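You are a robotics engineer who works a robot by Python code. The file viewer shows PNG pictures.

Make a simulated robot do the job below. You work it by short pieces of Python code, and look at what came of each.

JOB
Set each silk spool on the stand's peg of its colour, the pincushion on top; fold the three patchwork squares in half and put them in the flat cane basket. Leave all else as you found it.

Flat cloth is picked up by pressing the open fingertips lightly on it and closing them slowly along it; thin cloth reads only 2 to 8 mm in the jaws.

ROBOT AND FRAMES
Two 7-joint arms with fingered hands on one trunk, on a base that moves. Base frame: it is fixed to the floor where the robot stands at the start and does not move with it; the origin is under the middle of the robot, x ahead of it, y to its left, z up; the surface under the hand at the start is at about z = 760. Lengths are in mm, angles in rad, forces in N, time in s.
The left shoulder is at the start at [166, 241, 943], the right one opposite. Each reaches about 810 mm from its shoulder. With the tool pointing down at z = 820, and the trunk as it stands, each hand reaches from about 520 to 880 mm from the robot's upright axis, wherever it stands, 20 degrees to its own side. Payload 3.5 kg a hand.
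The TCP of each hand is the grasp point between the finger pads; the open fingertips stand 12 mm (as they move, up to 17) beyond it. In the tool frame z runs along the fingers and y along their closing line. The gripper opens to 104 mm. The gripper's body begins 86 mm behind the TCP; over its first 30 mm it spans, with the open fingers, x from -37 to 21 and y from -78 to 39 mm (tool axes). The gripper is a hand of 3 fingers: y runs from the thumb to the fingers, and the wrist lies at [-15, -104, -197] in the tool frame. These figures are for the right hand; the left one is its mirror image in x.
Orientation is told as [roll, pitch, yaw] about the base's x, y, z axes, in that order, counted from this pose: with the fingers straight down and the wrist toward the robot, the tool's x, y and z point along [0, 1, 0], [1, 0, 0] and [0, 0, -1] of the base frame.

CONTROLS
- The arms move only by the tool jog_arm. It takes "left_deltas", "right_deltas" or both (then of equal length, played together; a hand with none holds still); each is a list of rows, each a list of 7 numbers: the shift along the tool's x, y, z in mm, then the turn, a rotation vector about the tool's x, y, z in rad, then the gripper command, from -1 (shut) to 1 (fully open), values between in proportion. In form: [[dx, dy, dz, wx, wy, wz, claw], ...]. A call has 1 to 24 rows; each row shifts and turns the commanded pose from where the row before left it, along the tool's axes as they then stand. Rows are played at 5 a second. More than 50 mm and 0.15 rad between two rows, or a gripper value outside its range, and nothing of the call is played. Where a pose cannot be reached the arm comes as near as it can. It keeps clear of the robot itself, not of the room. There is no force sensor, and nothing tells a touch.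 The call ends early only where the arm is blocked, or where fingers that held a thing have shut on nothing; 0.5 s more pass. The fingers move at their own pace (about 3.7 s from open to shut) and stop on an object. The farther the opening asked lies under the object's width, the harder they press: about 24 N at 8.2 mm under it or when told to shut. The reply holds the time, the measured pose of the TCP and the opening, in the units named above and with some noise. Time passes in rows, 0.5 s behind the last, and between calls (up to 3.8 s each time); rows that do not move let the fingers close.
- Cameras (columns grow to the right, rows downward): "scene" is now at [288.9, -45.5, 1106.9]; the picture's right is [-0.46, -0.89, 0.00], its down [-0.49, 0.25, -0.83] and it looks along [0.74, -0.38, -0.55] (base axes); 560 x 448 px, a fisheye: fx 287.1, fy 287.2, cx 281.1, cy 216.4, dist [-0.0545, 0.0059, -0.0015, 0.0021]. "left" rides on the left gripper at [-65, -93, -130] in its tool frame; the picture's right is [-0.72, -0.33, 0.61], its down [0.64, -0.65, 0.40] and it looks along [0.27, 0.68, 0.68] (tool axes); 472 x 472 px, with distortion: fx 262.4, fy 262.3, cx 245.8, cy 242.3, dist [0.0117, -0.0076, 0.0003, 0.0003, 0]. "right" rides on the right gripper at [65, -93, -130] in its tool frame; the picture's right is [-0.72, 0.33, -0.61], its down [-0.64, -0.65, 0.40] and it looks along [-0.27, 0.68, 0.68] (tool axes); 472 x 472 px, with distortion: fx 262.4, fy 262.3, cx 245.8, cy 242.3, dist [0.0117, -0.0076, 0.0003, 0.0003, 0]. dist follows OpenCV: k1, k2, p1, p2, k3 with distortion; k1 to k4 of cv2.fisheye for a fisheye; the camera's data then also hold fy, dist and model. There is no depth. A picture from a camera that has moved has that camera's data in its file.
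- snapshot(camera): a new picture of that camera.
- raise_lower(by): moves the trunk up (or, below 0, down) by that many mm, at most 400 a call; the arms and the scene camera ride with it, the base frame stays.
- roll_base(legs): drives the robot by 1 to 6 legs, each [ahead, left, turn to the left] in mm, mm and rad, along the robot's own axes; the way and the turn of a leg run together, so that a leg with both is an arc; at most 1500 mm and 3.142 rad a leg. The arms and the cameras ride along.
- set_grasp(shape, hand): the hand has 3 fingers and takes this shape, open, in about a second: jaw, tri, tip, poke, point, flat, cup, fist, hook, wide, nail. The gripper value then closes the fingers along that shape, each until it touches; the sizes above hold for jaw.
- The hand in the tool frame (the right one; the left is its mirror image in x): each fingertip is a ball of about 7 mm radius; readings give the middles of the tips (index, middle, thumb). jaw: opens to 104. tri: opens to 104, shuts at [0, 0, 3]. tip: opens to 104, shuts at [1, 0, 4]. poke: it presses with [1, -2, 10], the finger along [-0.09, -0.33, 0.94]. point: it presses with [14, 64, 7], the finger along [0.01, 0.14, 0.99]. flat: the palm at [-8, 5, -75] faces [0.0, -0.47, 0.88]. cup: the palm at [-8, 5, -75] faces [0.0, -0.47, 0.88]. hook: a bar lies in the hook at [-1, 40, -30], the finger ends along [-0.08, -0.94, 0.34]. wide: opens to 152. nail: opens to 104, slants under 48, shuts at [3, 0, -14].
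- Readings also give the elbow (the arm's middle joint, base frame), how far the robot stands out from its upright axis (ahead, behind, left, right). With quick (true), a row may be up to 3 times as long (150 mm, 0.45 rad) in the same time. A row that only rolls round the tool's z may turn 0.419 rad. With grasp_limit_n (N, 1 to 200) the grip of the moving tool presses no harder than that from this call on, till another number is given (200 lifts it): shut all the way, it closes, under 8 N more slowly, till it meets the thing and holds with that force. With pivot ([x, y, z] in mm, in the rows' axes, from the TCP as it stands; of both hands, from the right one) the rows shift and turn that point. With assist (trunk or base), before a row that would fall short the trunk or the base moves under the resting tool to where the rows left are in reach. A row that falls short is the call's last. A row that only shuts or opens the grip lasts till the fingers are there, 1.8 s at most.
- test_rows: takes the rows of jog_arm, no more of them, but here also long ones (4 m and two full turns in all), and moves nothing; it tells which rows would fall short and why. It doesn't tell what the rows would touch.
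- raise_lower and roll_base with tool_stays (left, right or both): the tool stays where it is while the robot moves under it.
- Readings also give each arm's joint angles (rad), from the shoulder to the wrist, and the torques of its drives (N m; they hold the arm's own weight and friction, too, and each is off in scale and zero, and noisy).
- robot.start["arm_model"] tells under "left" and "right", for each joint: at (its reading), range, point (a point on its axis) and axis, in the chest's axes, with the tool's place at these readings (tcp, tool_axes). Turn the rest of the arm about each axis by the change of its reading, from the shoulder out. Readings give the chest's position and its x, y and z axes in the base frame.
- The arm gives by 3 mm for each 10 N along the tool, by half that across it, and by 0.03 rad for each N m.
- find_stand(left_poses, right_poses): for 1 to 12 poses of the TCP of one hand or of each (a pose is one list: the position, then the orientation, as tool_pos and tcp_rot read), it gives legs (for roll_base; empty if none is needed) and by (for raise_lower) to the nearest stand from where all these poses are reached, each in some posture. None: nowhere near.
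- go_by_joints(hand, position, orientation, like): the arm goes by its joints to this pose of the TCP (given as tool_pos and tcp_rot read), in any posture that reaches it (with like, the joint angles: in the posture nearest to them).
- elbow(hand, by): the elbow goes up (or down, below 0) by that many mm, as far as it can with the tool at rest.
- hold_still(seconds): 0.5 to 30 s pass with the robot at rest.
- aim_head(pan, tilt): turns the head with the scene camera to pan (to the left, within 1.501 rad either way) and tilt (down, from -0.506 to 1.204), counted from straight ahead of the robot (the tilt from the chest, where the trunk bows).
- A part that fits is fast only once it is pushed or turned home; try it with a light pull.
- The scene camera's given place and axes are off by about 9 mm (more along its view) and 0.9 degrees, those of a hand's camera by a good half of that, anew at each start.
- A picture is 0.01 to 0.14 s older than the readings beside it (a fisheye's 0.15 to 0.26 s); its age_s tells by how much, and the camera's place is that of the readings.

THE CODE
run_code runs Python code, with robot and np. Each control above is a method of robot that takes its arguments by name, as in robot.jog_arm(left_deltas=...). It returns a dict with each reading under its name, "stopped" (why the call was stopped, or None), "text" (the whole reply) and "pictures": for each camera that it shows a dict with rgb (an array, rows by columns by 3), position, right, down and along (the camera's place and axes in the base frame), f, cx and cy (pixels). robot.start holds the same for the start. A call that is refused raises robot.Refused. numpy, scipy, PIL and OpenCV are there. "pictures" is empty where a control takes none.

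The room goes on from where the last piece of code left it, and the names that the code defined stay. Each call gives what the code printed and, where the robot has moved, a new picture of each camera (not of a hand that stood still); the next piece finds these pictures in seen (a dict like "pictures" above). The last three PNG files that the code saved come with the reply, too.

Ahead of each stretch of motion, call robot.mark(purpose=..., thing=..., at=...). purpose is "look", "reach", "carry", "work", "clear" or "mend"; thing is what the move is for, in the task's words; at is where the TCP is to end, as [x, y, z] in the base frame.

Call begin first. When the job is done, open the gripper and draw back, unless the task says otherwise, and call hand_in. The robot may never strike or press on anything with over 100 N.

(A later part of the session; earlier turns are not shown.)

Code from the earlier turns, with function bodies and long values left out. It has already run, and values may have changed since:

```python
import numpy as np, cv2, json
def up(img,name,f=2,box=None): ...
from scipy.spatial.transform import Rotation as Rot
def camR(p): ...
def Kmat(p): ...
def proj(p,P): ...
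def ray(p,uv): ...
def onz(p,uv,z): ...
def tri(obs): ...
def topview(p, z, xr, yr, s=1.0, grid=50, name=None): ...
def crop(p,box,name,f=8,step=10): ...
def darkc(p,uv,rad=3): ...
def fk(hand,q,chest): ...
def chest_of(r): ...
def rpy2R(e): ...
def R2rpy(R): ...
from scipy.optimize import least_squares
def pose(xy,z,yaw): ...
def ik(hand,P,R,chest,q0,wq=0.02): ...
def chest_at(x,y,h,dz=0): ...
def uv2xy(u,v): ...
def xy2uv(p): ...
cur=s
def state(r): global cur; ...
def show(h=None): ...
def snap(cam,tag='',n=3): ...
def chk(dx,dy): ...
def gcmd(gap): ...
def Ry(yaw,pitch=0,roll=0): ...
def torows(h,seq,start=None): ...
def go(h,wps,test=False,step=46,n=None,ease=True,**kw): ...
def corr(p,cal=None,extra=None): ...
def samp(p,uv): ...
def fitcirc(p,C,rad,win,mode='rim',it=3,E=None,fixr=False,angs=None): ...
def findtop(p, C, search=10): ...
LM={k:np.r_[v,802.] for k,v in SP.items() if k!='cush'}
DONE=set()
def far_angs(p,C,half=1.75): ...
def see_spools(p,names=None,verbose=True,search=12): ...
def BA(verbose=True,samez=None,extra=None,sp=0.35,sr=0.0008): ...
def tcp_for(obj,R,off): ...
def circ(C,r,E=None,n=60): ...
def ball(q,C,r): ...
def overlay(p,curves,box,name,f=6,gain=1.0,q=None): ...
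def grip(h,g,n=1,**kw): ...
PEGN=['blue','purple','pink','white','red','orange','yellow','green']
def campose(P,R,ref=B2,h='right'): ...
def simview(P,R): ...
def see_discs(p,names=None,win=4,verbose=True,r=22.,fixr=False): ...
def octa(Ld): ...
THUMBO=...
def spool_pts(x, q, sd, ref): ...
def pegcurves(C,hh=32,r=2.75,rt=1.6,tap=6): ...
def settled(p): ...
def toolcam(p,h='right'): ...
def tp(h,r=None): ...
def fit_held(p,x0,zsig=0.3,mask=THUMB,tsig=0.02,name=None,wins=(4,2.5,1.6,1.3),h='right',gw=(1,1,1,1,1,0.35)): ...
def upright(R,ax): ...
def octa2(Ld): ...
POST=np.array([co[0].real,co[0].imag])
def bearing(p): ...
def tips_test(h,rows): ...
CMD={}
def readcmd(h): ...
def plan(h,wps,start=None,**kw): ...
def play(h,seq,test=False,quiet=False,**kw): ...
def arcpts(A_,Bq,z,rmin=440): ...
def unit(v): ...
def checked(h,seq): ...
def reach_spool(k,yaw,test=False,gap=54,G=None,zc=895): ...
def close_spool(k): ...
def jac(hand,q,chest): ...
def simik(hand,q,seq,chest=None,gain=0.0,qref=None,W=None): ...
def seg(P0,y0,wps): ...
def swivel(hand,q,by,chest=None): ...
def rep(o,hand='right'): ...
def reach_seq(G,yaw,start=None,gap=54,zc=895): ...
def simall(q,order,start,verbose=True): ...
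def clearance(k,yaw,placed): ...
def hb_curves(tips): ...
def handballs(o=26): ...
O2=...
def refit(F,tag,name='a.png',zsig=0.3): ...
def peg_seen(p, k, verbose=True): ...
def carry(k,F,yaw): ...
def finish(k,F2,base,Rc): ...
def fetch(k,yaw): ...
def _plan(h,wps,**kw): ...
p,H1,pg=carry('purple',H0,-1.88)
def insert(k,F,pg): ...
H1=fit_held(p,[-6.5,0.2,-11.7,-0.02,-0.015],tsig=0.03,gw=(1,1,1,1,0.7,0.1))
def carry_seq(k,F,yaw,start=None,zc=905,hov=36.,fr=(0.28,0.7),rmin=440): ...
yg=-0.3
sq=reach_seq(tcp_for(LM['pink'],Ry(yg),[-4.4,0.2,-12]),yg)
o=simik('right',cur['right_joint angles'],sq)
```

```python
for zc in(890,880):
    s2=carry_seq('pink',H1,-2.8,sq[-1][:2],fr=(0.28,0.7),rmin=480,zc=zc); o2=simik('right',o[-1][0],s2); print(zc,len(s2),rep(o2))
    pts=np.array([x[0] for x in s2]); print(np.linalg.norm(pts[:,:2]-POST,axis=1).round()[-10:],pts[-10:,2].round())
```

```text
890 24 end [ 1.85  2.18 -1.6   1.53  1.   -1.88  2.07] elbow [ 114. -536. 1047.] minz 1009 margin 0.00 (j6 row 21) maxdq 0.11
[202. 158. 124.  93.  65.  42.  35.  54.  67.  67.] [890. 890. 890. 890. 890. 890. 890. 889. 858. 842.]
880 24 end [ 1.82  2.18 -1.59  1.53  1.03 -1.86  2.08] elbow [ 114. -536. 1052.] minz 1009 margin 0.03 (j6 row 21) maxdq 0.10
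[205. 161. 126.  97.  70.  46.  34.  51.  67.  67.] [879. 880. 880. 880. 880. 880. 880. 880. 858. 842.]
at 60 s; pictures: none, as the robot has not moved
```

```python
def carry_seq(k,F,yaw,start=None,zc=905,hov=36.,fr=(0.28,0.7),rmin=440,via=None):
    P,R=start or CMD['right']; y0=R2rpy(R)[2]; Rn=upright(Ry(yaw),unit(0.3*F['ax']+0.7*np.array([0,-0.015,1]))); T=LM['d_'+k]+[0,0,hov]-Rn@F['bot']+[-1.0,0.4,-0.5]
    A_=P+[0,0,80]; Bq=np.array([T[0],T[1],zc]); m1,m2=arcpts(A_,Bq,zc,rmin)
    wp=[(P+[0,0,48],R),(A_+np.r_[unit((m1-A_)[:2])*25,0],Ry(y0)),(m1-[0,0,12 if zc>890 else 0],Ry(y0+fr[0]*(yaw-y0))),(m2,Ry(y0+fr[1]*(yaw-y0)))]
    if via is not None: m2=np.r_[via[0],zc]; wp.append((m2,Ry(y0+via[1]*(yaw-y0))))
    wp+=[(Bq+np.r_[unit((m2-Bq)[:2])*(20 if zc>890 else 12),0],Rn),(T+[0,0,34 if zc>890 else 22],Rn),(T,Rn)]
    return _plan('right',wp,step=48.5,start=(P,R))
def close_spool(k):
    p=snap('right','pre '+k); P,R=tp('right'); t=R.T@(LM[k]-P); a=R.T@[0,0,-1]
    F=fit_held(p,np.r_[t,a[:2]],zsig=0.5,mask=THUMBO); print('predicted',t.round(2)); z=F['top'][2]
    if abs(F['top'][0]+4)>3 or abs(F['top'][1])>3: raise RuntimeError('off centre')
    grip('right',-1,n=2,grasp_limit_n=10)
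    p=snap('right','held '+k); P,R=tp('right'); a=R.T@[0,0,-1]
    F=fit_held(p,[-5,0.4,z-0.3,a[0],a[1]],name='a.png',gw=(1,1,1,1,0.7,0.15)); DONE.add(k); print('gap',cur['right_finger_gap'],cur['right_fingertips']); return F
def carry(k,F,yaw,**kw):
    sq=checked('right',carry_seq(k,F,yaw,**kw)); print(rep(simik('right',cur['right_joint angles'],sq)))
    robot.mark(purpose="carry",thing="%s silk spool to the %s peg"%(k,k),at=(sq[-1][0]-[0,0,36]).round().tolist())
    play('right',sq); print('elbow',cur['right_elbow'],cur['right_joint angles'])
    p=snap('right','hover '+k); F2=fit_held(p,F['x'],tsig=0.03,gw=(1,1,1,1,0.7,0.15),name='a.png'); pg=peg_seen(p,k); P,R=tp('right')
    if pg is not None: print('bottom-peg',(P+R@F2['bot']-pg).round(2),'axis',(R@F2['ax']).round(3),'(earlier fit)',(P+R@F['bot']-pg).round(2))
    return p,F2,pg
kw=dict(fr=(0.26,0.64),rmin=440,zc=880,via=((275,-722),0.92))
s2=carry_seq('pink',H1,-2.8,sq[-1][:2],**kw); o2=simik('right',o[-1][0],s2); print(len(s2),rep(o2))
pts=np.array([x[0] for x in s2]); dmin=np.linalg.norm(pts[:,:2]-POST,axis=1).min(); print(dmin)
assert dmin>55
H0=fetch('pink',yg)
p,H1,pg=carry('pink',H0,-2.8,**kw)
```

```text
24 end [ 1.81  2.18 -1.59  1.53  1.03 -1.86  2.09] elbow [ 114. -536. 1053.] minz 1009 margin 0.00 (j6 row 20) maxdq 0.20
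60.79976394042661
end [ 1.65  0.75 -1.51  1.89  0.75 -1.46  1.49] elbow [ 499. -457.  998.] minz 997 margin 0.08 (j2 row 0) maxdq 0.16
right 20 rows -> [ 745.9 -232.6  787. ] err [ 1.3 -0.2  1.2] [-0.001 -0.003 -0.004] gap 51.9
elbow [499.0, -456.0, 995.0]
top [ -5.52  -0.68 -10.33] tilt [ 0.002 -0.002] bottom [-5.45 -0.74 29.67] n [23 27 30 26 23 16] med [-0.07  0.    0.   -0.26  0.2   0.07]
predicted [ -4.54  -1.14 -10.76]
top [ -7.87   2.45 -10.75] tilt [ 0.02  -0.019] bottom [-7.06  1.68 29.24] n [21 17 30 15 18 16] med [ 0.06 -0.01 -0.03 -0.16  0.39  0.03]
gap 25.1 [[6.9, 16.8, 3.7], [-11.1, 20.2, 3.8], [0.1, -18.7, 1.7]]
end [ 1.79  2.17 -1.58  1.52  1.05 -1.86  2.08] elbow [ 117. -538. 1055.] minz 1005 margin 0.01 (j6 row 20) maxdq 0.21
right 24 rows -> [ 224.7 -777.6  842.9] err [0.3 0.3 0.3] [ 0.003  0.002 -0.005] gap 24.2
elbow [135.0, -537.0, 1120.0] [1.353, 2.175, -1.503, 1.518, 1.33, -1.62, 2.185]
top [ -8.44   2.29 -10.67] tilt [ 0.014 -0.007] bottom [-7.88  1.99 29.32] n [20 17 30 15 17 16] med [ 0.03 -0.04 -0.15 -0.25 -0.1   0.39]
discs [('pink', [-1.92, 1.99], 0.06)]
bottom-peg [-0.24 -1.93 35.81] axis [-0.01  -0.009 -1.   ] (earlier fit) [ 0.32 -2.59 35.88]
at 71 s; pictures: scene, right, a.png
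```

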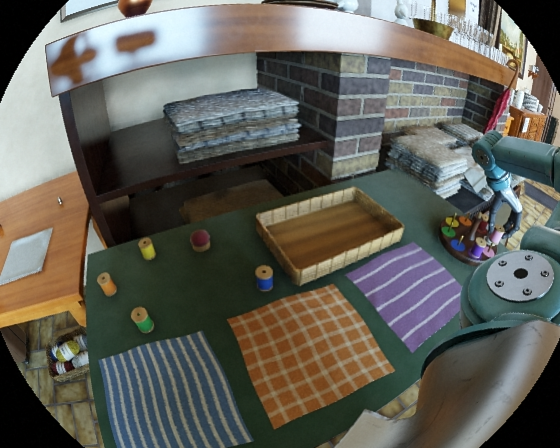

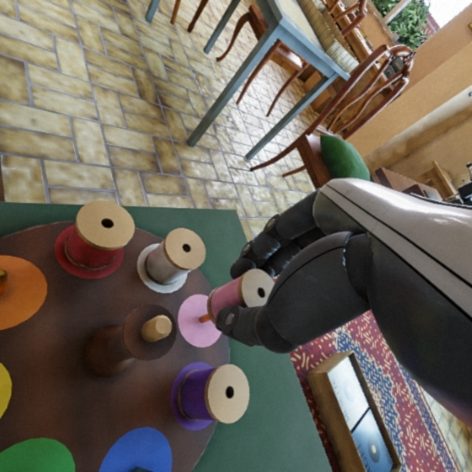

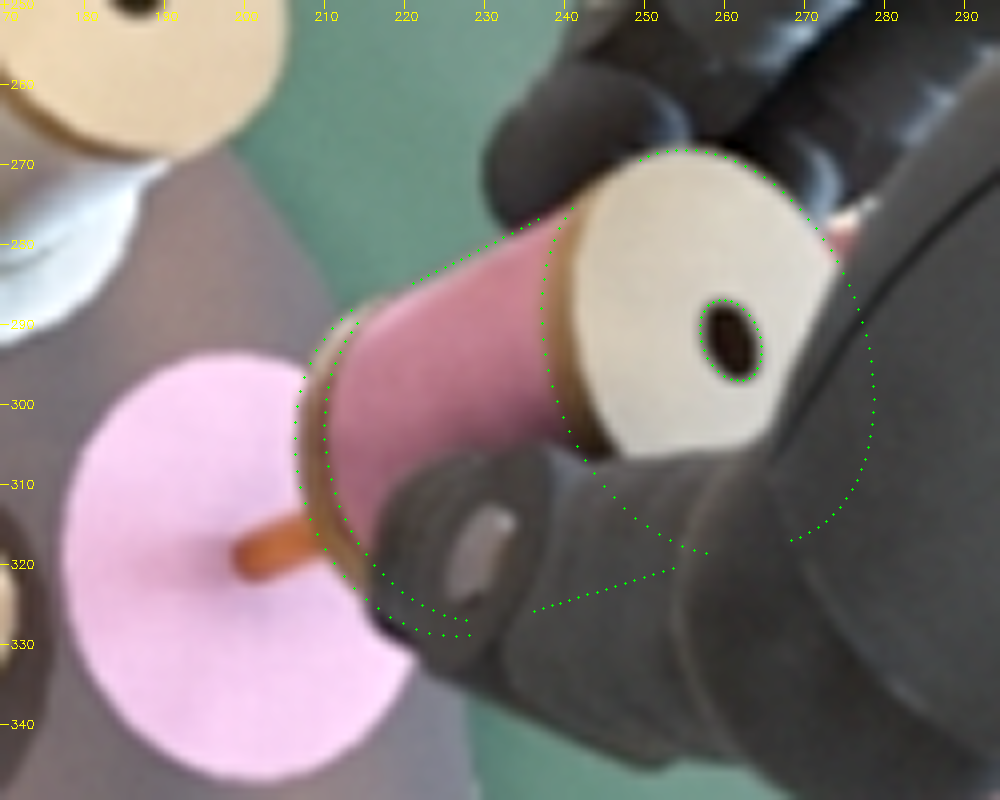

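```python
def standshift(p,k):
    q=corr(p); ob=[]; d0=np.zeros(3)
    for rep_ in range(2):
        ob=[]
        for j in PEGN:
            if j in DONE and j!=k:
                C=LM['d_'+j]+[0,0,40]; u=proj(q,C)
                if not(12<u[0]<460 and 12<u[1]<460): continue
                a=fitcirc(q,C+d0,16.06,3,fixr=True,angs=far_angs(q,C))
                if a is None: continue
                b=fitcirc(q,a['C'],3.2,2,'hole')
                if b is None or np.linalg.norm(a['C']-b['C'])>0.5 or abs(b['r']-3.25)>0.35: continue
                ob.append((j+'*',C,b['uv'],0.5))
            else:
                C=LM['d_'+j]; a=fitcirc(q,C+d0,21.62,3.5,it=4,fixr=True)
                if a is None or a['med']>0.15: continue
                u=a['uv']; ob.append((j,C,u,0.2 if (20<u[0]<452 and 20<u[1]<452) else 0.6))
        o=least_squares(lambda d:np.r_[np.concatenate([(proj(q,C+d)-u)/s_ for _,C,u,s_ in ob]),d[2]/0.8],d0,loss='soft_l1'); d0=o.x
    print('shift',d0.round(2),[(n,(proj(q,C+d0)-u).round(1).tolist()) for n,C,u,_ in ob])
    own=[x for x in ob if x[0]==k]
    pg=LM['d_'+k]+d0
    if own: pg=0.5*pg+0.5*onz(q,own[0][2],pg[2])
    return pg
pg2=standshift(p,'pink'); print(pg,pg2)
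```

```text
shift [-1.98  2.01 -0.14] [('blue', [-0.3, -0.2]), ('purple*', [0.7, 0.3]), ('pink', [-0.0, 0.0]), ('white*', [0.6, 0.2]), ('red*', [-0.0, 0.4]), ('orange', [-0.1, -0.5]), ('green', [-0.6, -0.4])]
[ 219.03376106 -770.18495908  777.9452829 ] [ 218.95940888 -770.16516957  777.80995879]
at 71 s; pictures: none, as the robot has not moved
```

```python
peg_seen0=peg_seen
def peg_seen(p,k,verbose=True):
    try: return standshift(p,k)
    except Exception as e: print('standshift failed',e); return None
insert('pink',H1,pg2)
```

```text
correction [0.17 1.95] turn 0
right 4 rows -> [ 224.5 -775.8  831.1] err [-0.1  0.1  0.9] [-0.     0.003 -0.003] gap 24.9
top [ -8.53   1.82 -11.11] tilt [ 0.008 -0.012] bottom [-8.23  1.35 28.88] n [20 17 26 14 17 16] med [ 0.11 -0.07 -0.12 -0.2   0.12 -0.06]
shift [-2.09  1.74 -0.6 ] [('blue', [-0.1, -0.2]), ('purple*', [0.8, 0.2]), ('pink', [-0.0, -0.0]), ('white*', [0.7, 0.2]), ('red*', [-0.1, 0.4]), ('orange', [-0.1, -0.4]), ('green', [-0.5, -0.3])]
entry: bottom-peg [ 0.14  0.61 25.11] slip -0.44 z lag 1.07
right 4 rows -> [ 224.6 -775.6  806.5] err [0.  0.3 0.8] [ 0.002  0.004 -0.003] gap 23.2
top [-9.08  3.85 -9.22] tilt [ 0.002 -0.   ] bottom [-9.02  3.84 30.78] n [21 18 30 14 12 16] med [ 0.09  0.04 -0.16  0.1  -0.19  0.12]
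placed: bottom-peg [-4.34  2.53 -1.86] axis [-0.021 -0.    -1.   ] gap 38.8 [[6.1, 26.0, 4.2], [-11.4, 27.1, 4.1], [-0.7, -28.0, 3.0]]
at 75 s; pictures: scene, right, a.png, b.png
```

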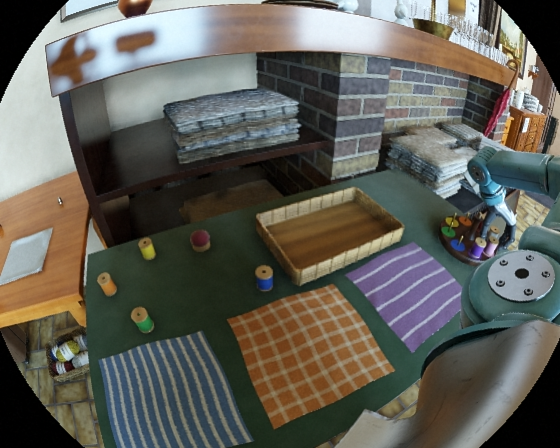

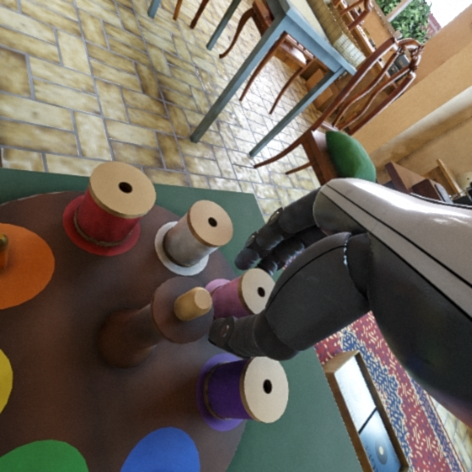

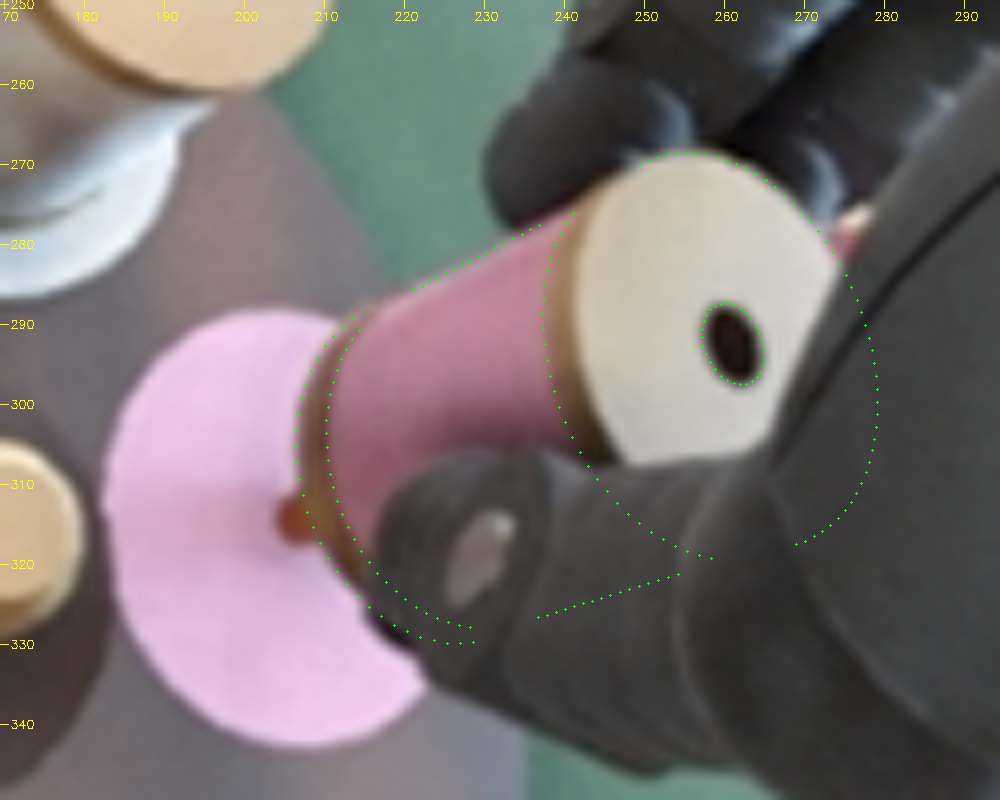

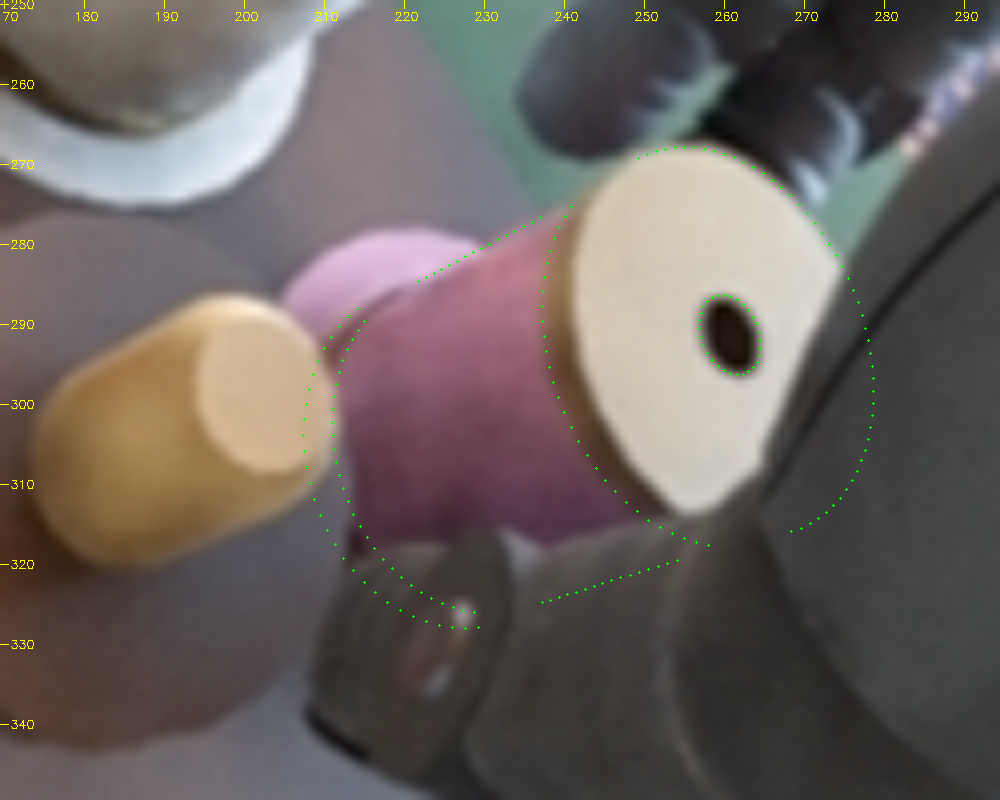

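```python
def fetch(k,yaw,off=(-2.0,0.5,-12),**kw):
    G=tcp_for(LM[k],Ry(yaw),off)
    sq=reach_seq(G,yaw,**kw)
    if len(sq)>24: print('rows',len(sq))
    o=simik('right',cur['right_joint angles'],sq); print(rep(o)); checked('right',sq)
    robot.mark(purpose="reach",thing=k+" silk spool",at=G.round().tolist())
    play('right',sq); print('elbow',cur['right_elbow'])
    return close_spool(k)
def close_spool(k):
    p=snap('right','pre '+k); P,R=tp('right'); t=R.T@(LM[k]-P); a=R.T@[0,0,-1]
    F=fit_held(p,np.r_[t,a[:2]],zsig=0.5,mask=THUMBO); print('predicted',t.round(2)); z=F['top'][2]
    if abs(F['top'][0]+2.5)>3.5 or abs(F['top'][1])>3.5: raise RuntimeError('off centre')
    grip('right',-1,n=1,grasp_limit_n=10)
    p=snap('right','held '+k); P,R=tp('right'); a=R.T@[0,0,-1]
    F=fit_held(p,[F['top'][0]-1.8,0.6,z-0.3,a[0],a[1]],name='a.png',gw=(1,1,1,1,0.7,0.15)); DONE.add(k); print('gap',cur['right_finger_gap'],cur['right_fingertips']); return F
yg=-0.3
sq=reach_seq(tcp_for(LM['blue'],Ry(yg),[-2,0.5,-12]),yg); o=simik('right',cur['right_joint angles'],sq); print(len(sq),rep(o))
print(np.round([x[0] for x in sq]).astype(int).tolist())
s2=carry_seq('blue',H1,-1.38,sq[-1][:2]); o2=simik('right',o[-1][0],s2); print(len(s2),rep(o2))
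q=o2[-1][0];st=s2[-1][:2]
for k,yg_,yp in O2[4:]:
    s1=reach_seq(tcp_for(LM[k],Ry(yg_),[-2,0.5,-12]),yg_,st); o=simik('right',q,s1); print(k,len(s1),rep(o))
    s2=carry_seq(k,H1,yp,s1[-1][:2]); o2=simik('right',o[-1][0],s2); print(k,len(s2),rep(o2)); q=o2[-1][0];st=s2[-1][:2]
```

```text
24 end [ 1.12  1.34 -1.04  2.41  0.69 -1.42  1.39] elbow [ 342. -560.  995.] minz 994 margin 0.07 (j4 row 21) maxdq 0.14
[[225, -776, 832], [228, -774, 878], [255, -760, 895], [275, -749, 895], [294, -739, 895], [311, -730, 895], [330, -720, 895], [350, -709, 895], [373, -697, 895], [402, -684, 895], [435, -670, 894], [471, -656, 894], [506, -640, 893], [539, -623, 891], [566, -604, 890], [585, -583, 888], [594, -559, 887], [600, -523, 884], [603, -479, 879], [607, -432, 872], [609, -391, 862], [612, -358, 839], [613, -352, 802], [613, -352, 786]]
16 end [ 1.48  2.47 -1.57  2.03  1.07 -0.91  1.25] elbow [  60. -483. 1127.] minz 1002 margin 0.06 (j2 row 13) maxdq 0.16
green 21 end [ 1.35  0.54 -1.2   2.    0.6  -1.58  1.15] elbow [ 507. -403.  923.] minz 922 margin 0.06 (j2 row 1) maxdq 0.16
green 21 end [ 1.37  2.26 -1.48  1.85  1.1  -1.02  1.43] elbow [ 114. -523. 1129.] minz 934 margin 0.24 (j6 row 3) maxdq 0.16
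yellow 20 end [ 1.44  0.47 -1.05  1.26  0.72 -1.23  0.69] elbow [ 525. -388.  947.] minz 947 margin 0.26 (j2 row 1) maxdq 0.17
yellow 20 end [ 1.63  2.23 -1.6   1.37  1.89 -0.75 -0.24] elbow [ 107. -529. 1081.] minz 958 margin 0.28 (j2 row 15) maxdq 0.20
orange 22 end [ 1.45  0.26 -1.12  1.3   0.63 -1.32  0.82] elbow [ 543. -324.  941.] minz 940 margin 0.30 (j2 row 2) maxdq 0.20
orange 23 end [ 1.37  2.18 -1.55  1.39  1.41 -0.75  0.87] elbow [ 133. -537. 1117.] minz 953 margin 0.27 (j6 row 6) maxdq 0.20
at 75 s; pictures: none, as the robot has not moved
```

```python
H0=fetch('blue',-0.3)
p,H1,pg=carry('blue',H0,-1.38)
print(clearance('blue',-1.38,['red','white','purple','pink']))
```

```text
end [ 1.12  1.34 -1.04  2.41  0.69 -1.42  1.39] elbow [ 342. -560.  995.] minz 994 margin 0.07 (j4 row 21) maxdq 0.14
right 24 rows -> [ 613.3 -351.4  785.9] err [0.6 0.6 0. ] [ 0.001  0.003 -0.004] gap 51.8
elbow [343.0, -559.0, 988.0]
top [ -3.    -0.02 -12.01] tilt [0.002 0.003] bottom [-2.92  0.11 27.99] n [25 30 30 30 27 24] med [-0.    0.   -0.    0.07 -0.06  0.05]
predicted [-2.760e+00  1.000e-02 -1.203e+01]
top [ -3.44   2.15 -12.35] tilt [-0.015 -0.018] bottom [-4.05  1.42 27.64] n [25 19 30 18 19 16] med [ 0.    0.   -0.06 -0.15  0.01  0.15]
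gap 23.5 [[5.2, 18.1, 4.0], [-12.4, 20.7, 4.0], [1.7, -18.8, 3.0]]
end [ 1.44  2.48 -1.58  2.03  1.08 -0.86  1.26] elbow [  61. -480. 1135.] minz 996 margin 0.04 (j2 row 13) maxdq 0.16
right 16 rows -> [ 315.1 -729.5  842.4] err [0.6 0.2 1.3] [-0.001 -0.003 -0.002] gap 23.0
elbow [61.0, -480.0, 1135.0] [1.447, 2.484, -1.578, 2.033, 1.075, -0.864, 1.264]
top [ -4.57   2.07 -12.33] tilt [ 0.002 -0.014] bottom [-4.5   1.49 27.66] n [24 19 30 17 19 16] med [-0.01 -0.   -0.03  0.13 -0.06  0.33]
shift [-0.53  0.42 -0.6 ] [('blue', [-0.0, -0.1]), ('purple*', [-0.1, 0.3]), ('pink*', [0.5, 0.2]), ('yellow', [0.0, 0.0]), ('green', [-0.0, 0.0])]
bottom-peg [-3.000e-02 -8.000e-01  3.751e+01] axis [ 0.008 -0.002 -1.   ] (earlier fit) [ 0.4  -0.64 37.54]
(np.float64(11.37119619294863), 'post')
at 86 s; pictures: scene, right, a.png
```

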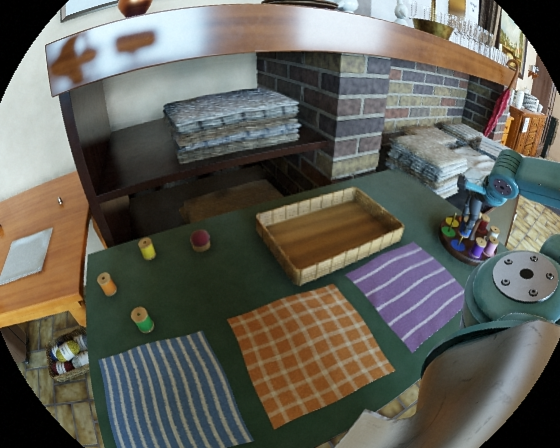

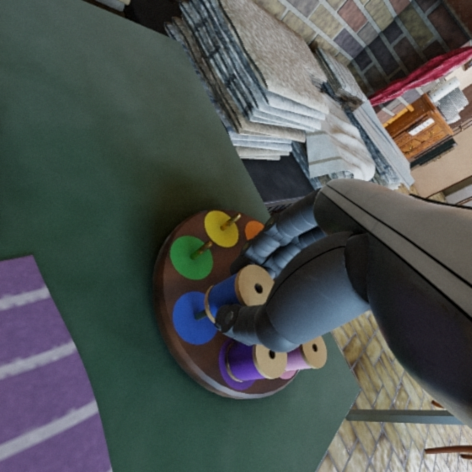

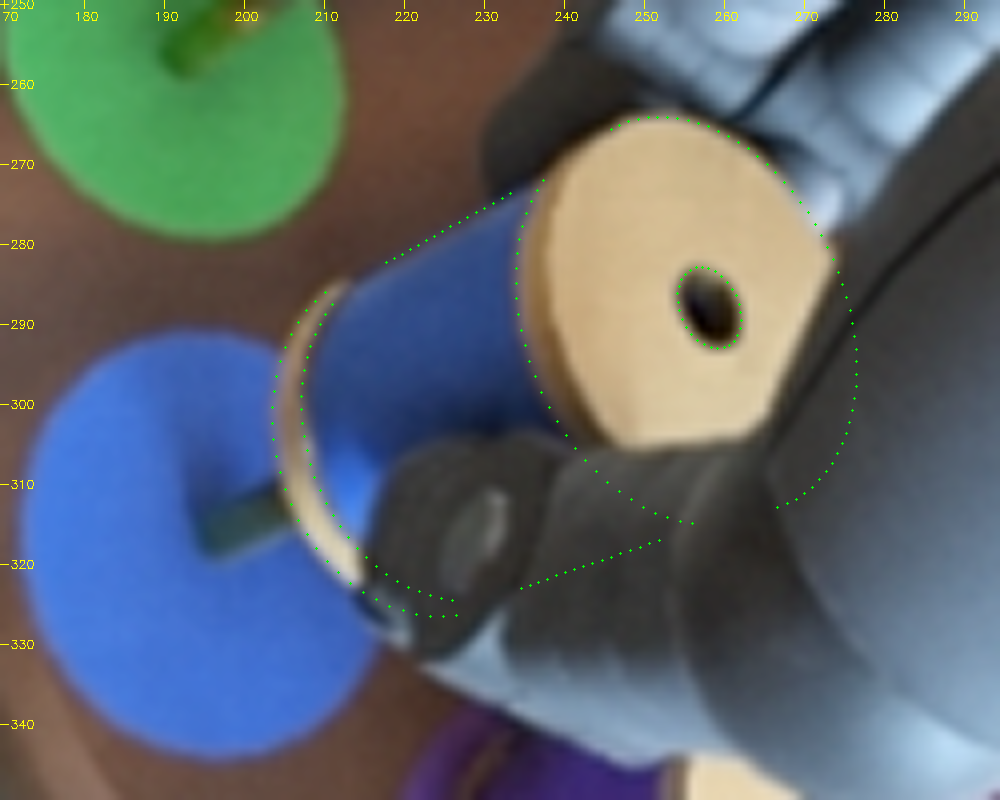

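```python
insert('blue',H1,pg)
H0=fetch('green',0.1)
p,H1,pg=carry('green',H0,-1.55)
print(clearance('green',-1.55,['red','white','purple','pink','blue']))
```

```text
correction [0.03 0.8 ] turn 0
right 4 rows -> [ 315.2 -728.5  827.3] err [0.7 0.4 0.2] [ 0.    -0.    -0.002] gap 22.8
top [ -4.07   1.92 -12.1 ] tilt [ 0.   -0.01] bottom [-4.07  1.52 27.9 ] n [24 19 30 18 19 16] med [-0.01  0.02 -0.05  0.25 -0.07  0.37]
shift [-0.56  0.04 -1.01] [('blue', [-0.1, -0.1]), ('purple*', [-0.3, 0.5]), ('pink*', [0.4, 0.1]), ('yellow', [0.1, -0.0]), ('green', [0.0, 0.0])]
entry: bottom-peg [ 0.39  0.38 22.6 ] slip 0.23 z lag 0.36
right 4 rows -> [ 315.4 -728.8  806.2] err [0.9 0.1 1.1] [-0.001 -0.001 -0.002] gap 22.8
top [ -4.69   2.22 -11.51] tilt [-0.004 -0.009] bottom [-4.87  1.86 28.48] n [24 19 30 17 19 16] med [-0.    0.06 -0.07  0.07  0.    0.26]
placed: bottom-peg [-0.5  -0.01 -0.26] axis [ 0.002 -0.008 -1.   ] gap 37.7 [[6.6, 25.7, 4.0], [-11.3, 27.4, 3.8], [0.3, -28.2, 2.9]]
end [ 1.32  0.53 -1.16  2.    0.59 -1.6   1.13] elbow [ 505. -401.  915.] minz 915 margin 0.05 (j2 row 1) maxdq 0.17
right 21 rows -> [ 699.3 -118.7  786.5] err [0.5 0.9 0.6] [-0.003 -0.    -0.001] gap 51.9
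elbow [506.0, -398.9, 914.0]
top [ -2.51  -0.4  -11.28] tilt [ 0.008 -0.002] bottom [-2.19 -0.48 28.72] n [26 30 30 30 27 32] med [-0.07  0.    0.01  0.27 -0.22  0.07]
predicted [ -3.08  -0.02 -11.42]
top [ -2.91  -0.04 -11.65] tilt [ 0.015 -0.008] bottom [-2.32 -0.35 28.35] n [25 18 30 20 22 16] med [-0.   -0.01  0.06  0.16 -0.18  0.29]
gap 21.7 [[6.5, 17.0, 4.4], [-10.4, 17.9, 4.4], [0.2, -20.6, 3.1]]
end [ 1.32  2.28 -1.47  1.84  1.12 -0.97  1.43] elbow [ 116. -521. 1137.] minz 925 margin 0.21 (j6 row 3) maxdq 0.18
right 21 rows -> [ 352.9 -769.2  842.4] err [0.8 0.3 0.6] [ 0.003  0.003 -0.003] gap 21.3
elbow [116.0, -521.0, 1136.0] [1.326, 2.276, -1.468, 1.841, 1.119, -0.983, 1.431]
top [ -4.96   0.78 -11.58] tilt [ 0.007 -0.016] bottom [-4.68  0.15 28.41] n [23 17 30 18 20 16] med [-0.06  0.03 -0.1   0.14 -0.13  0.65]
shift [-0.98  0.29 -0.81] [('blue*', [-0.4, 0.1]), ('purple*', [-0.2, 0.3]), ('pink*', [0.4, 0.0]), ('green', [0.1, -0.1])]
bottom-peg [-1.5  -1.14 37.05] axis [-0.     0.004 -1.   ] (earlier fit) [ 0.85 -0.61 37.09]
(np.float64(8.172984008280778), 'yellow')
at 101 s; pictures: scene, right, b.png, a.png
```

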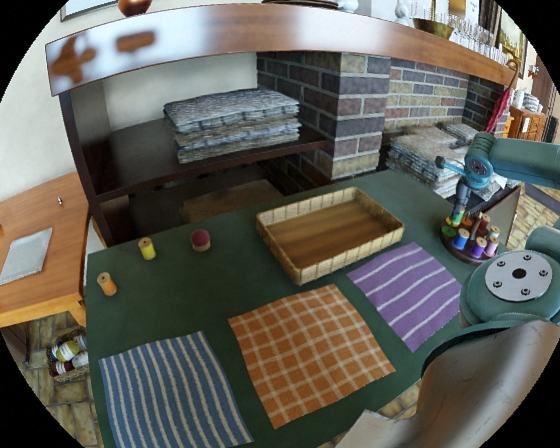

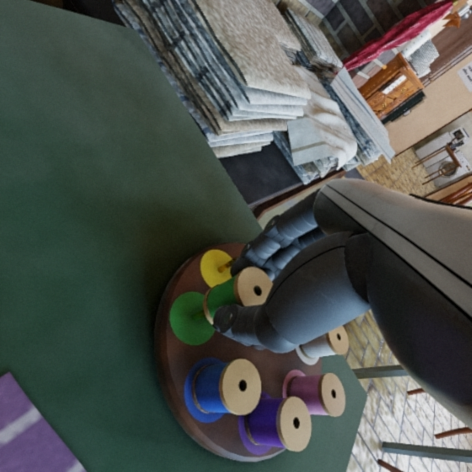

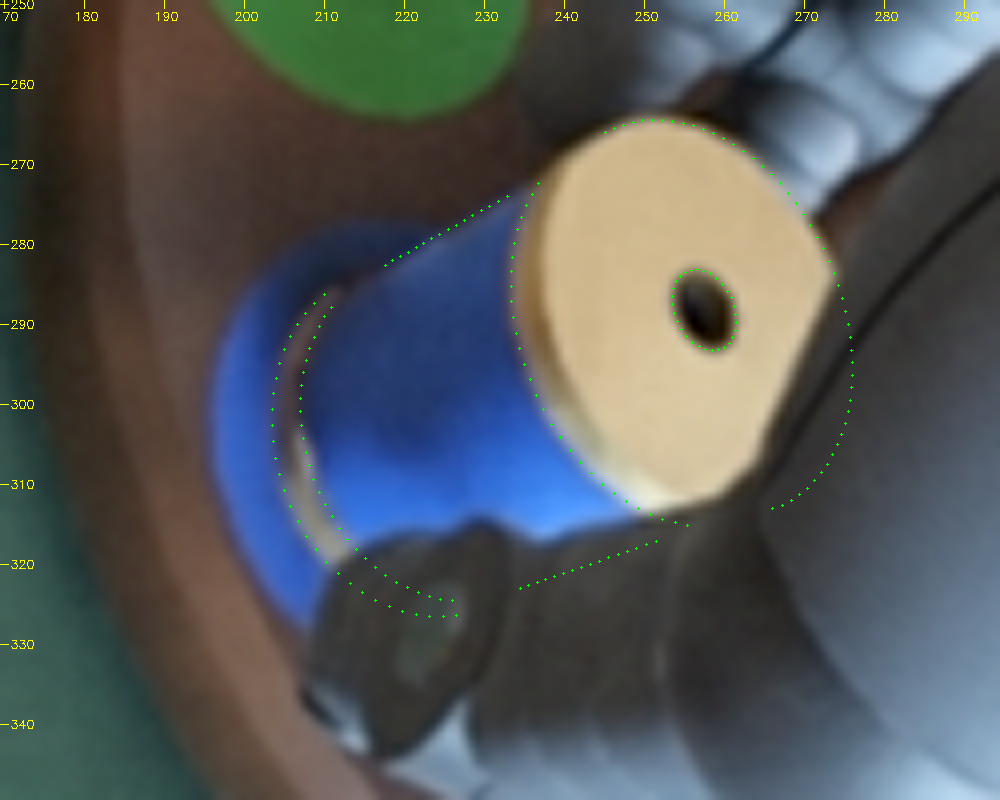

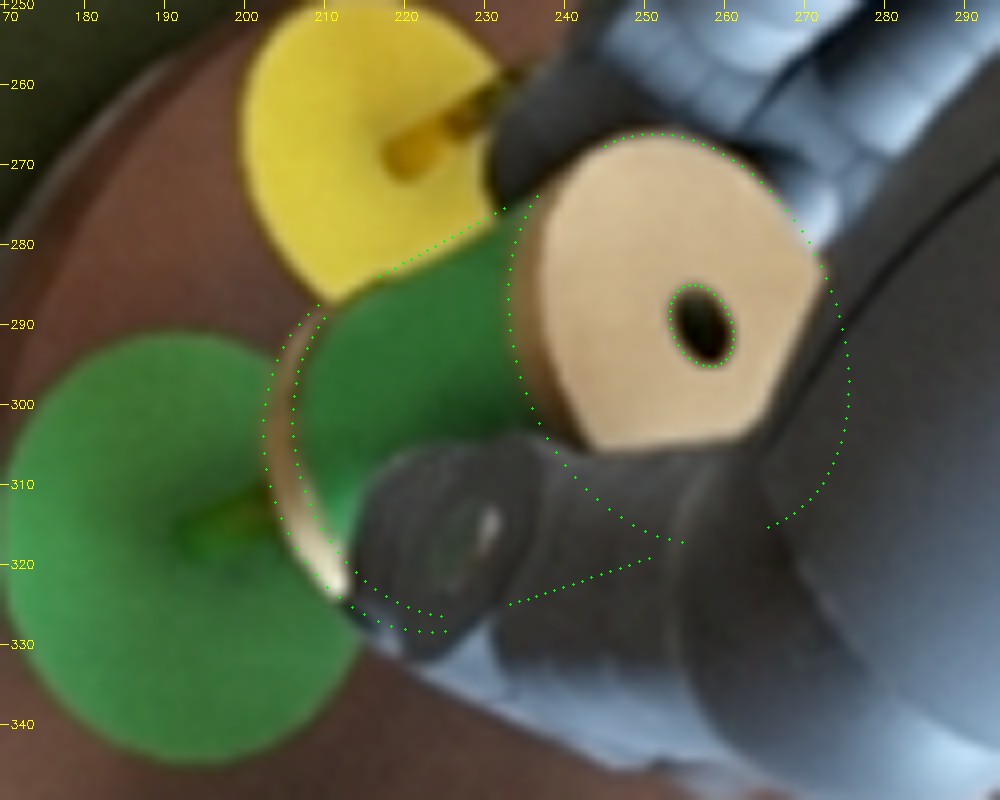

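```python
insert('green',H1,pg)
H0=fetch('yellow',0.1)
p,H1,pg=carry('yellow',H0,-0.68)
print(clearance('yellow',-0.68,['red','white','purple','pink','blue','green']))
```

```text
correction [1.5  1.14] turn 0
right 4 rows -> [ 354.2 -768.   829.1] err [0.6 0.4 0.9] [ 0.001  0.001 -0.003] gap 20.0
top [ -4.92   0.44 -11.38] tilt [ 0.007 -0.025] bottom [-4.66 -0.56 28.6 ] n [23 17 30 18 20 16] med [-0.01  0.07 -0.07  0.29 -0.21  0.64]
shift [-1.23  0.27 -1.1 ] [('blue*', [-0.4, 0.1]), ('purple*', [-0.1, 0.3]), ('pink*', [0.4, -0.2]), ('white*', [0.0, 0.4]), ('yellow', [0.1, 0.0]), ('green', [-0.0, -0.2])]
entry: bottom-peg [ 0.08  0.8  23.86] slip 0.20 z lag 1.05
right 4 rows -> [ 354.2 -767.9  806.4] err [0.6 0.5 1.4] [ 0.001  0.001 -0.003] gap 20.0
top [ -5.38   0.87 -11.61] tilt [-0.    -0.013] bottom [-5.39  0.35 28.39] n [23 17 30 17 19 16] med [-0.01  0.1  -0.06 -0.36  0.14  0.14]
placed: bottom-peg [-2.13  0.35 -0.22] axis [-0.008  0.    -1.   ] gap 39.8 [[5.9, 28.3, 4.1], [-11.2, 26.4, 3.9], [-0.2, -29.5, 3.1]]
end [ 1.43  0.48 -1.02  1.26  0.77 -1.2   0.56] elbow [ 523. -391.  943.] minz 943 margin 0.26 (j2 row 1) maxdq 0.18
right 20 rows -> [ 865.  -223.6  786.8] err [0.7 0.9 0.9] [-0.     0.002  0.001] gap 51.7
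elbow [524.0, -389.0, 944.0]
top [ -3.21   0.8  -10.77] tilt [0.003 0.003] bottom [-3.11  0.91 29.23] n [25 30 30 30 28 32] med [-0.02  0.01  0.01 -0.26  0.29  0.18]
predicted [ -3.02  -0.35 -11.04]
top [ -4.01   3.23 -11.1 ] tilt [-0.007 -0.017] bottom [-4.29  2.56 28.9 ] n [25 20 30 18 19 16] med [-0.   -0.03  0.06 -0.18  0.34  0.14]
gap 22.5 [[5.6, 18.7, 4.6], [-11.5, 20.0, 4.7], [0.1, -19.1, 3.0]]
end [ 1.63  2.22 -1.6   1.34  1.95 -0.75 -0.31] elbow [ 108. -530. 1081.] minz 954 margin 0.28 (j2 row 15) maxdq 0.21
right 20 rows -> [ 351.8 -817.5  842.7] err [1.  0.6 0.4] [ 0.002 -0.     0.003] gap 21.6
elbow [108.0, -530.0, 1080.0] [1.641, 2.22, -1.602, 1.342, 1.941, -0.764, -0.311]
top [ -4.39   2.85 -11.17] tilt [ 0.008 -0.011] bottom [-4.08  2.39 28.83] n [24 19 30 18 20 16] med [ 0.05 -0.04  0.02 -0.2   0.36  0.18]
shift [ 0.59  0.31 -0.88] [('blue*', [-0.4, 0.1]), ('red*', [-0.6, -0.5]), ('orange', [0.1, 0.0]), ('yellow', [0.2, 0.1]), ('green*', [-0.2, -0.8])]
bottom-peg [-0.49  0.58 36.82] axis [ 0.009  0.006 -1.   ] (earlier fit) [-0.5   0.3  36.75]
(np.float64(11.736811096279403), 'green')
at 115 s; pictures: scene, right, b.png, a.png
```

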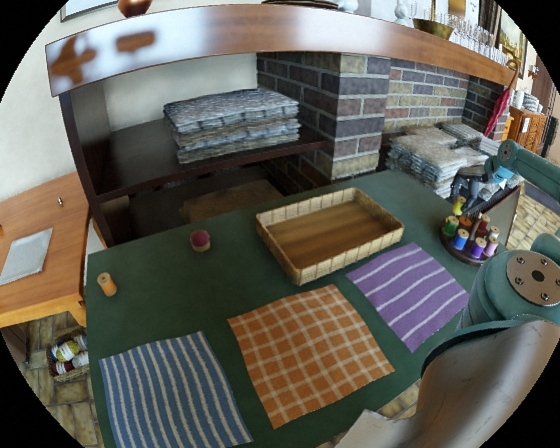

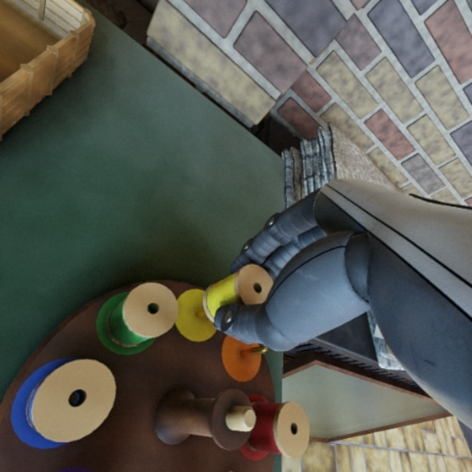

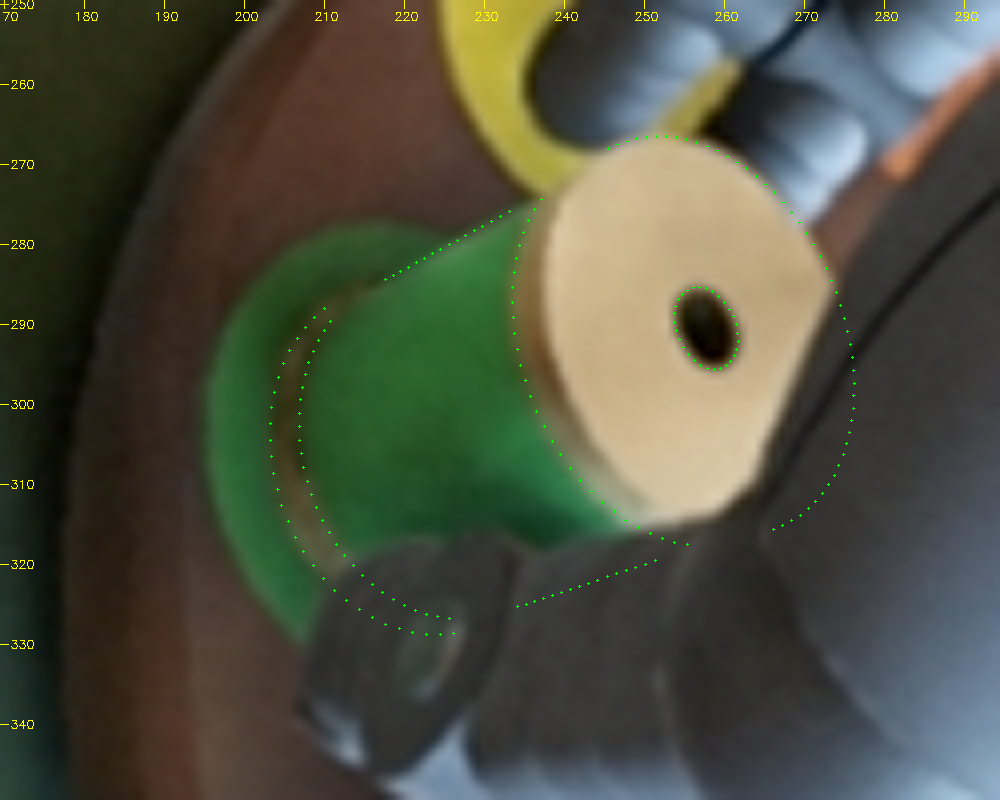

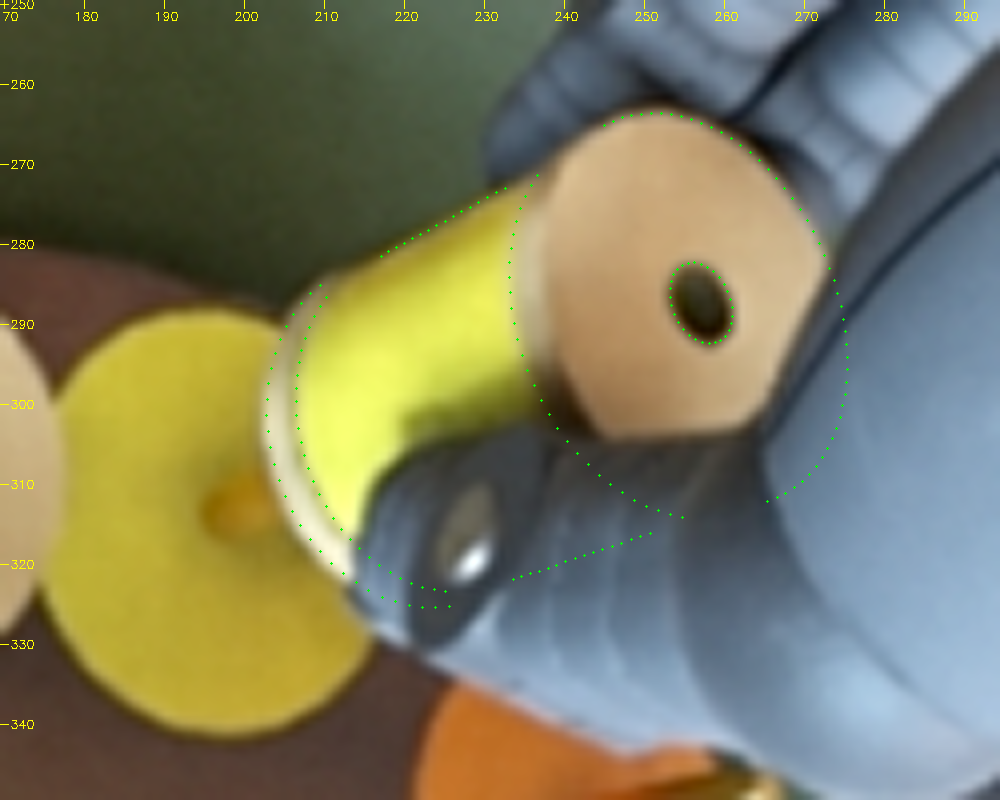

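```python
insert('yellow',H1,pg)
H0=fetch('orange',0.1)
p,H1,pg=carry('orange',H0,-1.42)
print(clearance('orange',-1.42,['red','white','purple','pink','blue','green','yellow']))
```

```text
correction [ 0.49 -0.58] turn 0
right 4 rows -> [ 351.8 -818.6  829.4] err [0.5 0.1 0.4] [0.001 0.001 0.003] gap 21.6
top [ -4.17   2.46 -11.64] tilt [ 0.005 -0.014] bottom [-3.96  1.89 28.36] n [24 19 30 18 20 16] med [ 0.03 -0.03  0.02 -0.26  0.22  0.11]
shift [ 0.4   0.22 -1.16] [('blue*', [-0.5, 0.1]), ('red*', [-0.6, -0.5]), ('orange', [0.1, 0.0]), ('yellow', [0.2, 0.1]), ('green*', [-0.2, -0.8])]
entry: bottom-peg [-6.900e-01  1.000e-02  2.434e+01] slip -0.47 z lag 0.47
right 4 rows -> [ 351.9 -818.3  806. ] err [0.6 0.4 0.8] [0.001 0.001 0.003] gap 21.6
top [ -3.95   2.75 -11.58] tilt [ 0.   -0.01] bottom [-3.94  2.33 28.42] n [25 20 30 18 12 16] med [ 0.05  0.01 -0.01 -0.08  0.08  0.18]
placed: bottom-peg [ 0.07  0.29 -0.51] axis [ 0.004 -0.001 -1.   ] gap 38.4 [[6.7, 26.7, 3.2], [-11.0, 26.4, 4.1], [-0.1, -27.0, 3.9]]
end [ 1.44  0.25 -1.1   1.3   0.61 -1.33  0.81] elbow [ 542. -322.  938.] minz 938 margin 0.30 (j2 row 3) maxdq 0.20
right 23 rows -> [834.5 -95.3 786.8] err [0.2 1.2 0.9] [0.    0.    0.003] gap 52.1
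elbow [543.0, -322.0, 941.0]
top [ -2.28   0.05 -11.5 ] tilt [ 0.006 -0.004] bottom [-2.05 -0.11 28.49] n [26 30 30 30 29 32] med [ 0.03 -0.02  0.06  0.38 -0.19  0.22]
predicted [ -3.49   0.26 -11.11]
top [ -2.76   1.47 -11.98] tilt [ 0.01  -0.011] bottom [-2.35  1.04 28.02] n [25 19 30 20 21 16] med [ 0.05 -0.02  0.01  0.3  -0.29  0.4 ]
gap 24.1 [[4.9, 18.2, 3.5], [-11.5, 17.7, 4.1], [0.5, -21.0, 1.8]]
end [ 1.37  2.18 -1.57  1.38  1.42 -0.73  0.85] elbow [ 131. -536. 1116.] minz 952 margin 0.26 (j6 row 6) maxdq 0.21
right 23 rows -> [ 316.1 -860.3  841.6] err [ 0.7 -0.2  0.2] [-0.002  0.001  0.001] gap 22.8
elbow [131.0, -536.0, 1116.0] [1.375, 2.183, -1.564, 1.379, 1.419, -0.735, 0.853]
top [ -2.66   1.25 -11.83] tilt [-0.003  0.   ] bottom [-2.78  1.25 28.17] n [25 16 30 19 21 16] med [-0.07 -0.07 -0.13 -0.38 -0.06  0.44]
shift [-0.93 -0.15 -1.67] [('white*', [-0.1, 0.4]), ('orange', [0.3, 0.1]), ('yellow*', [-0.4, -0.3]), ('green*', [-0.2, -0.8])]
bottom-peg [ 0.34 -0.89 37.28] axis [-0.004 -0.017 -1.   ] (earlier fit) [ 0.73 -0.61 37.43]
(np.float64(11.878828299272447), 'post')
at 131 s; pictures: scene, right, b.png, a.png
```

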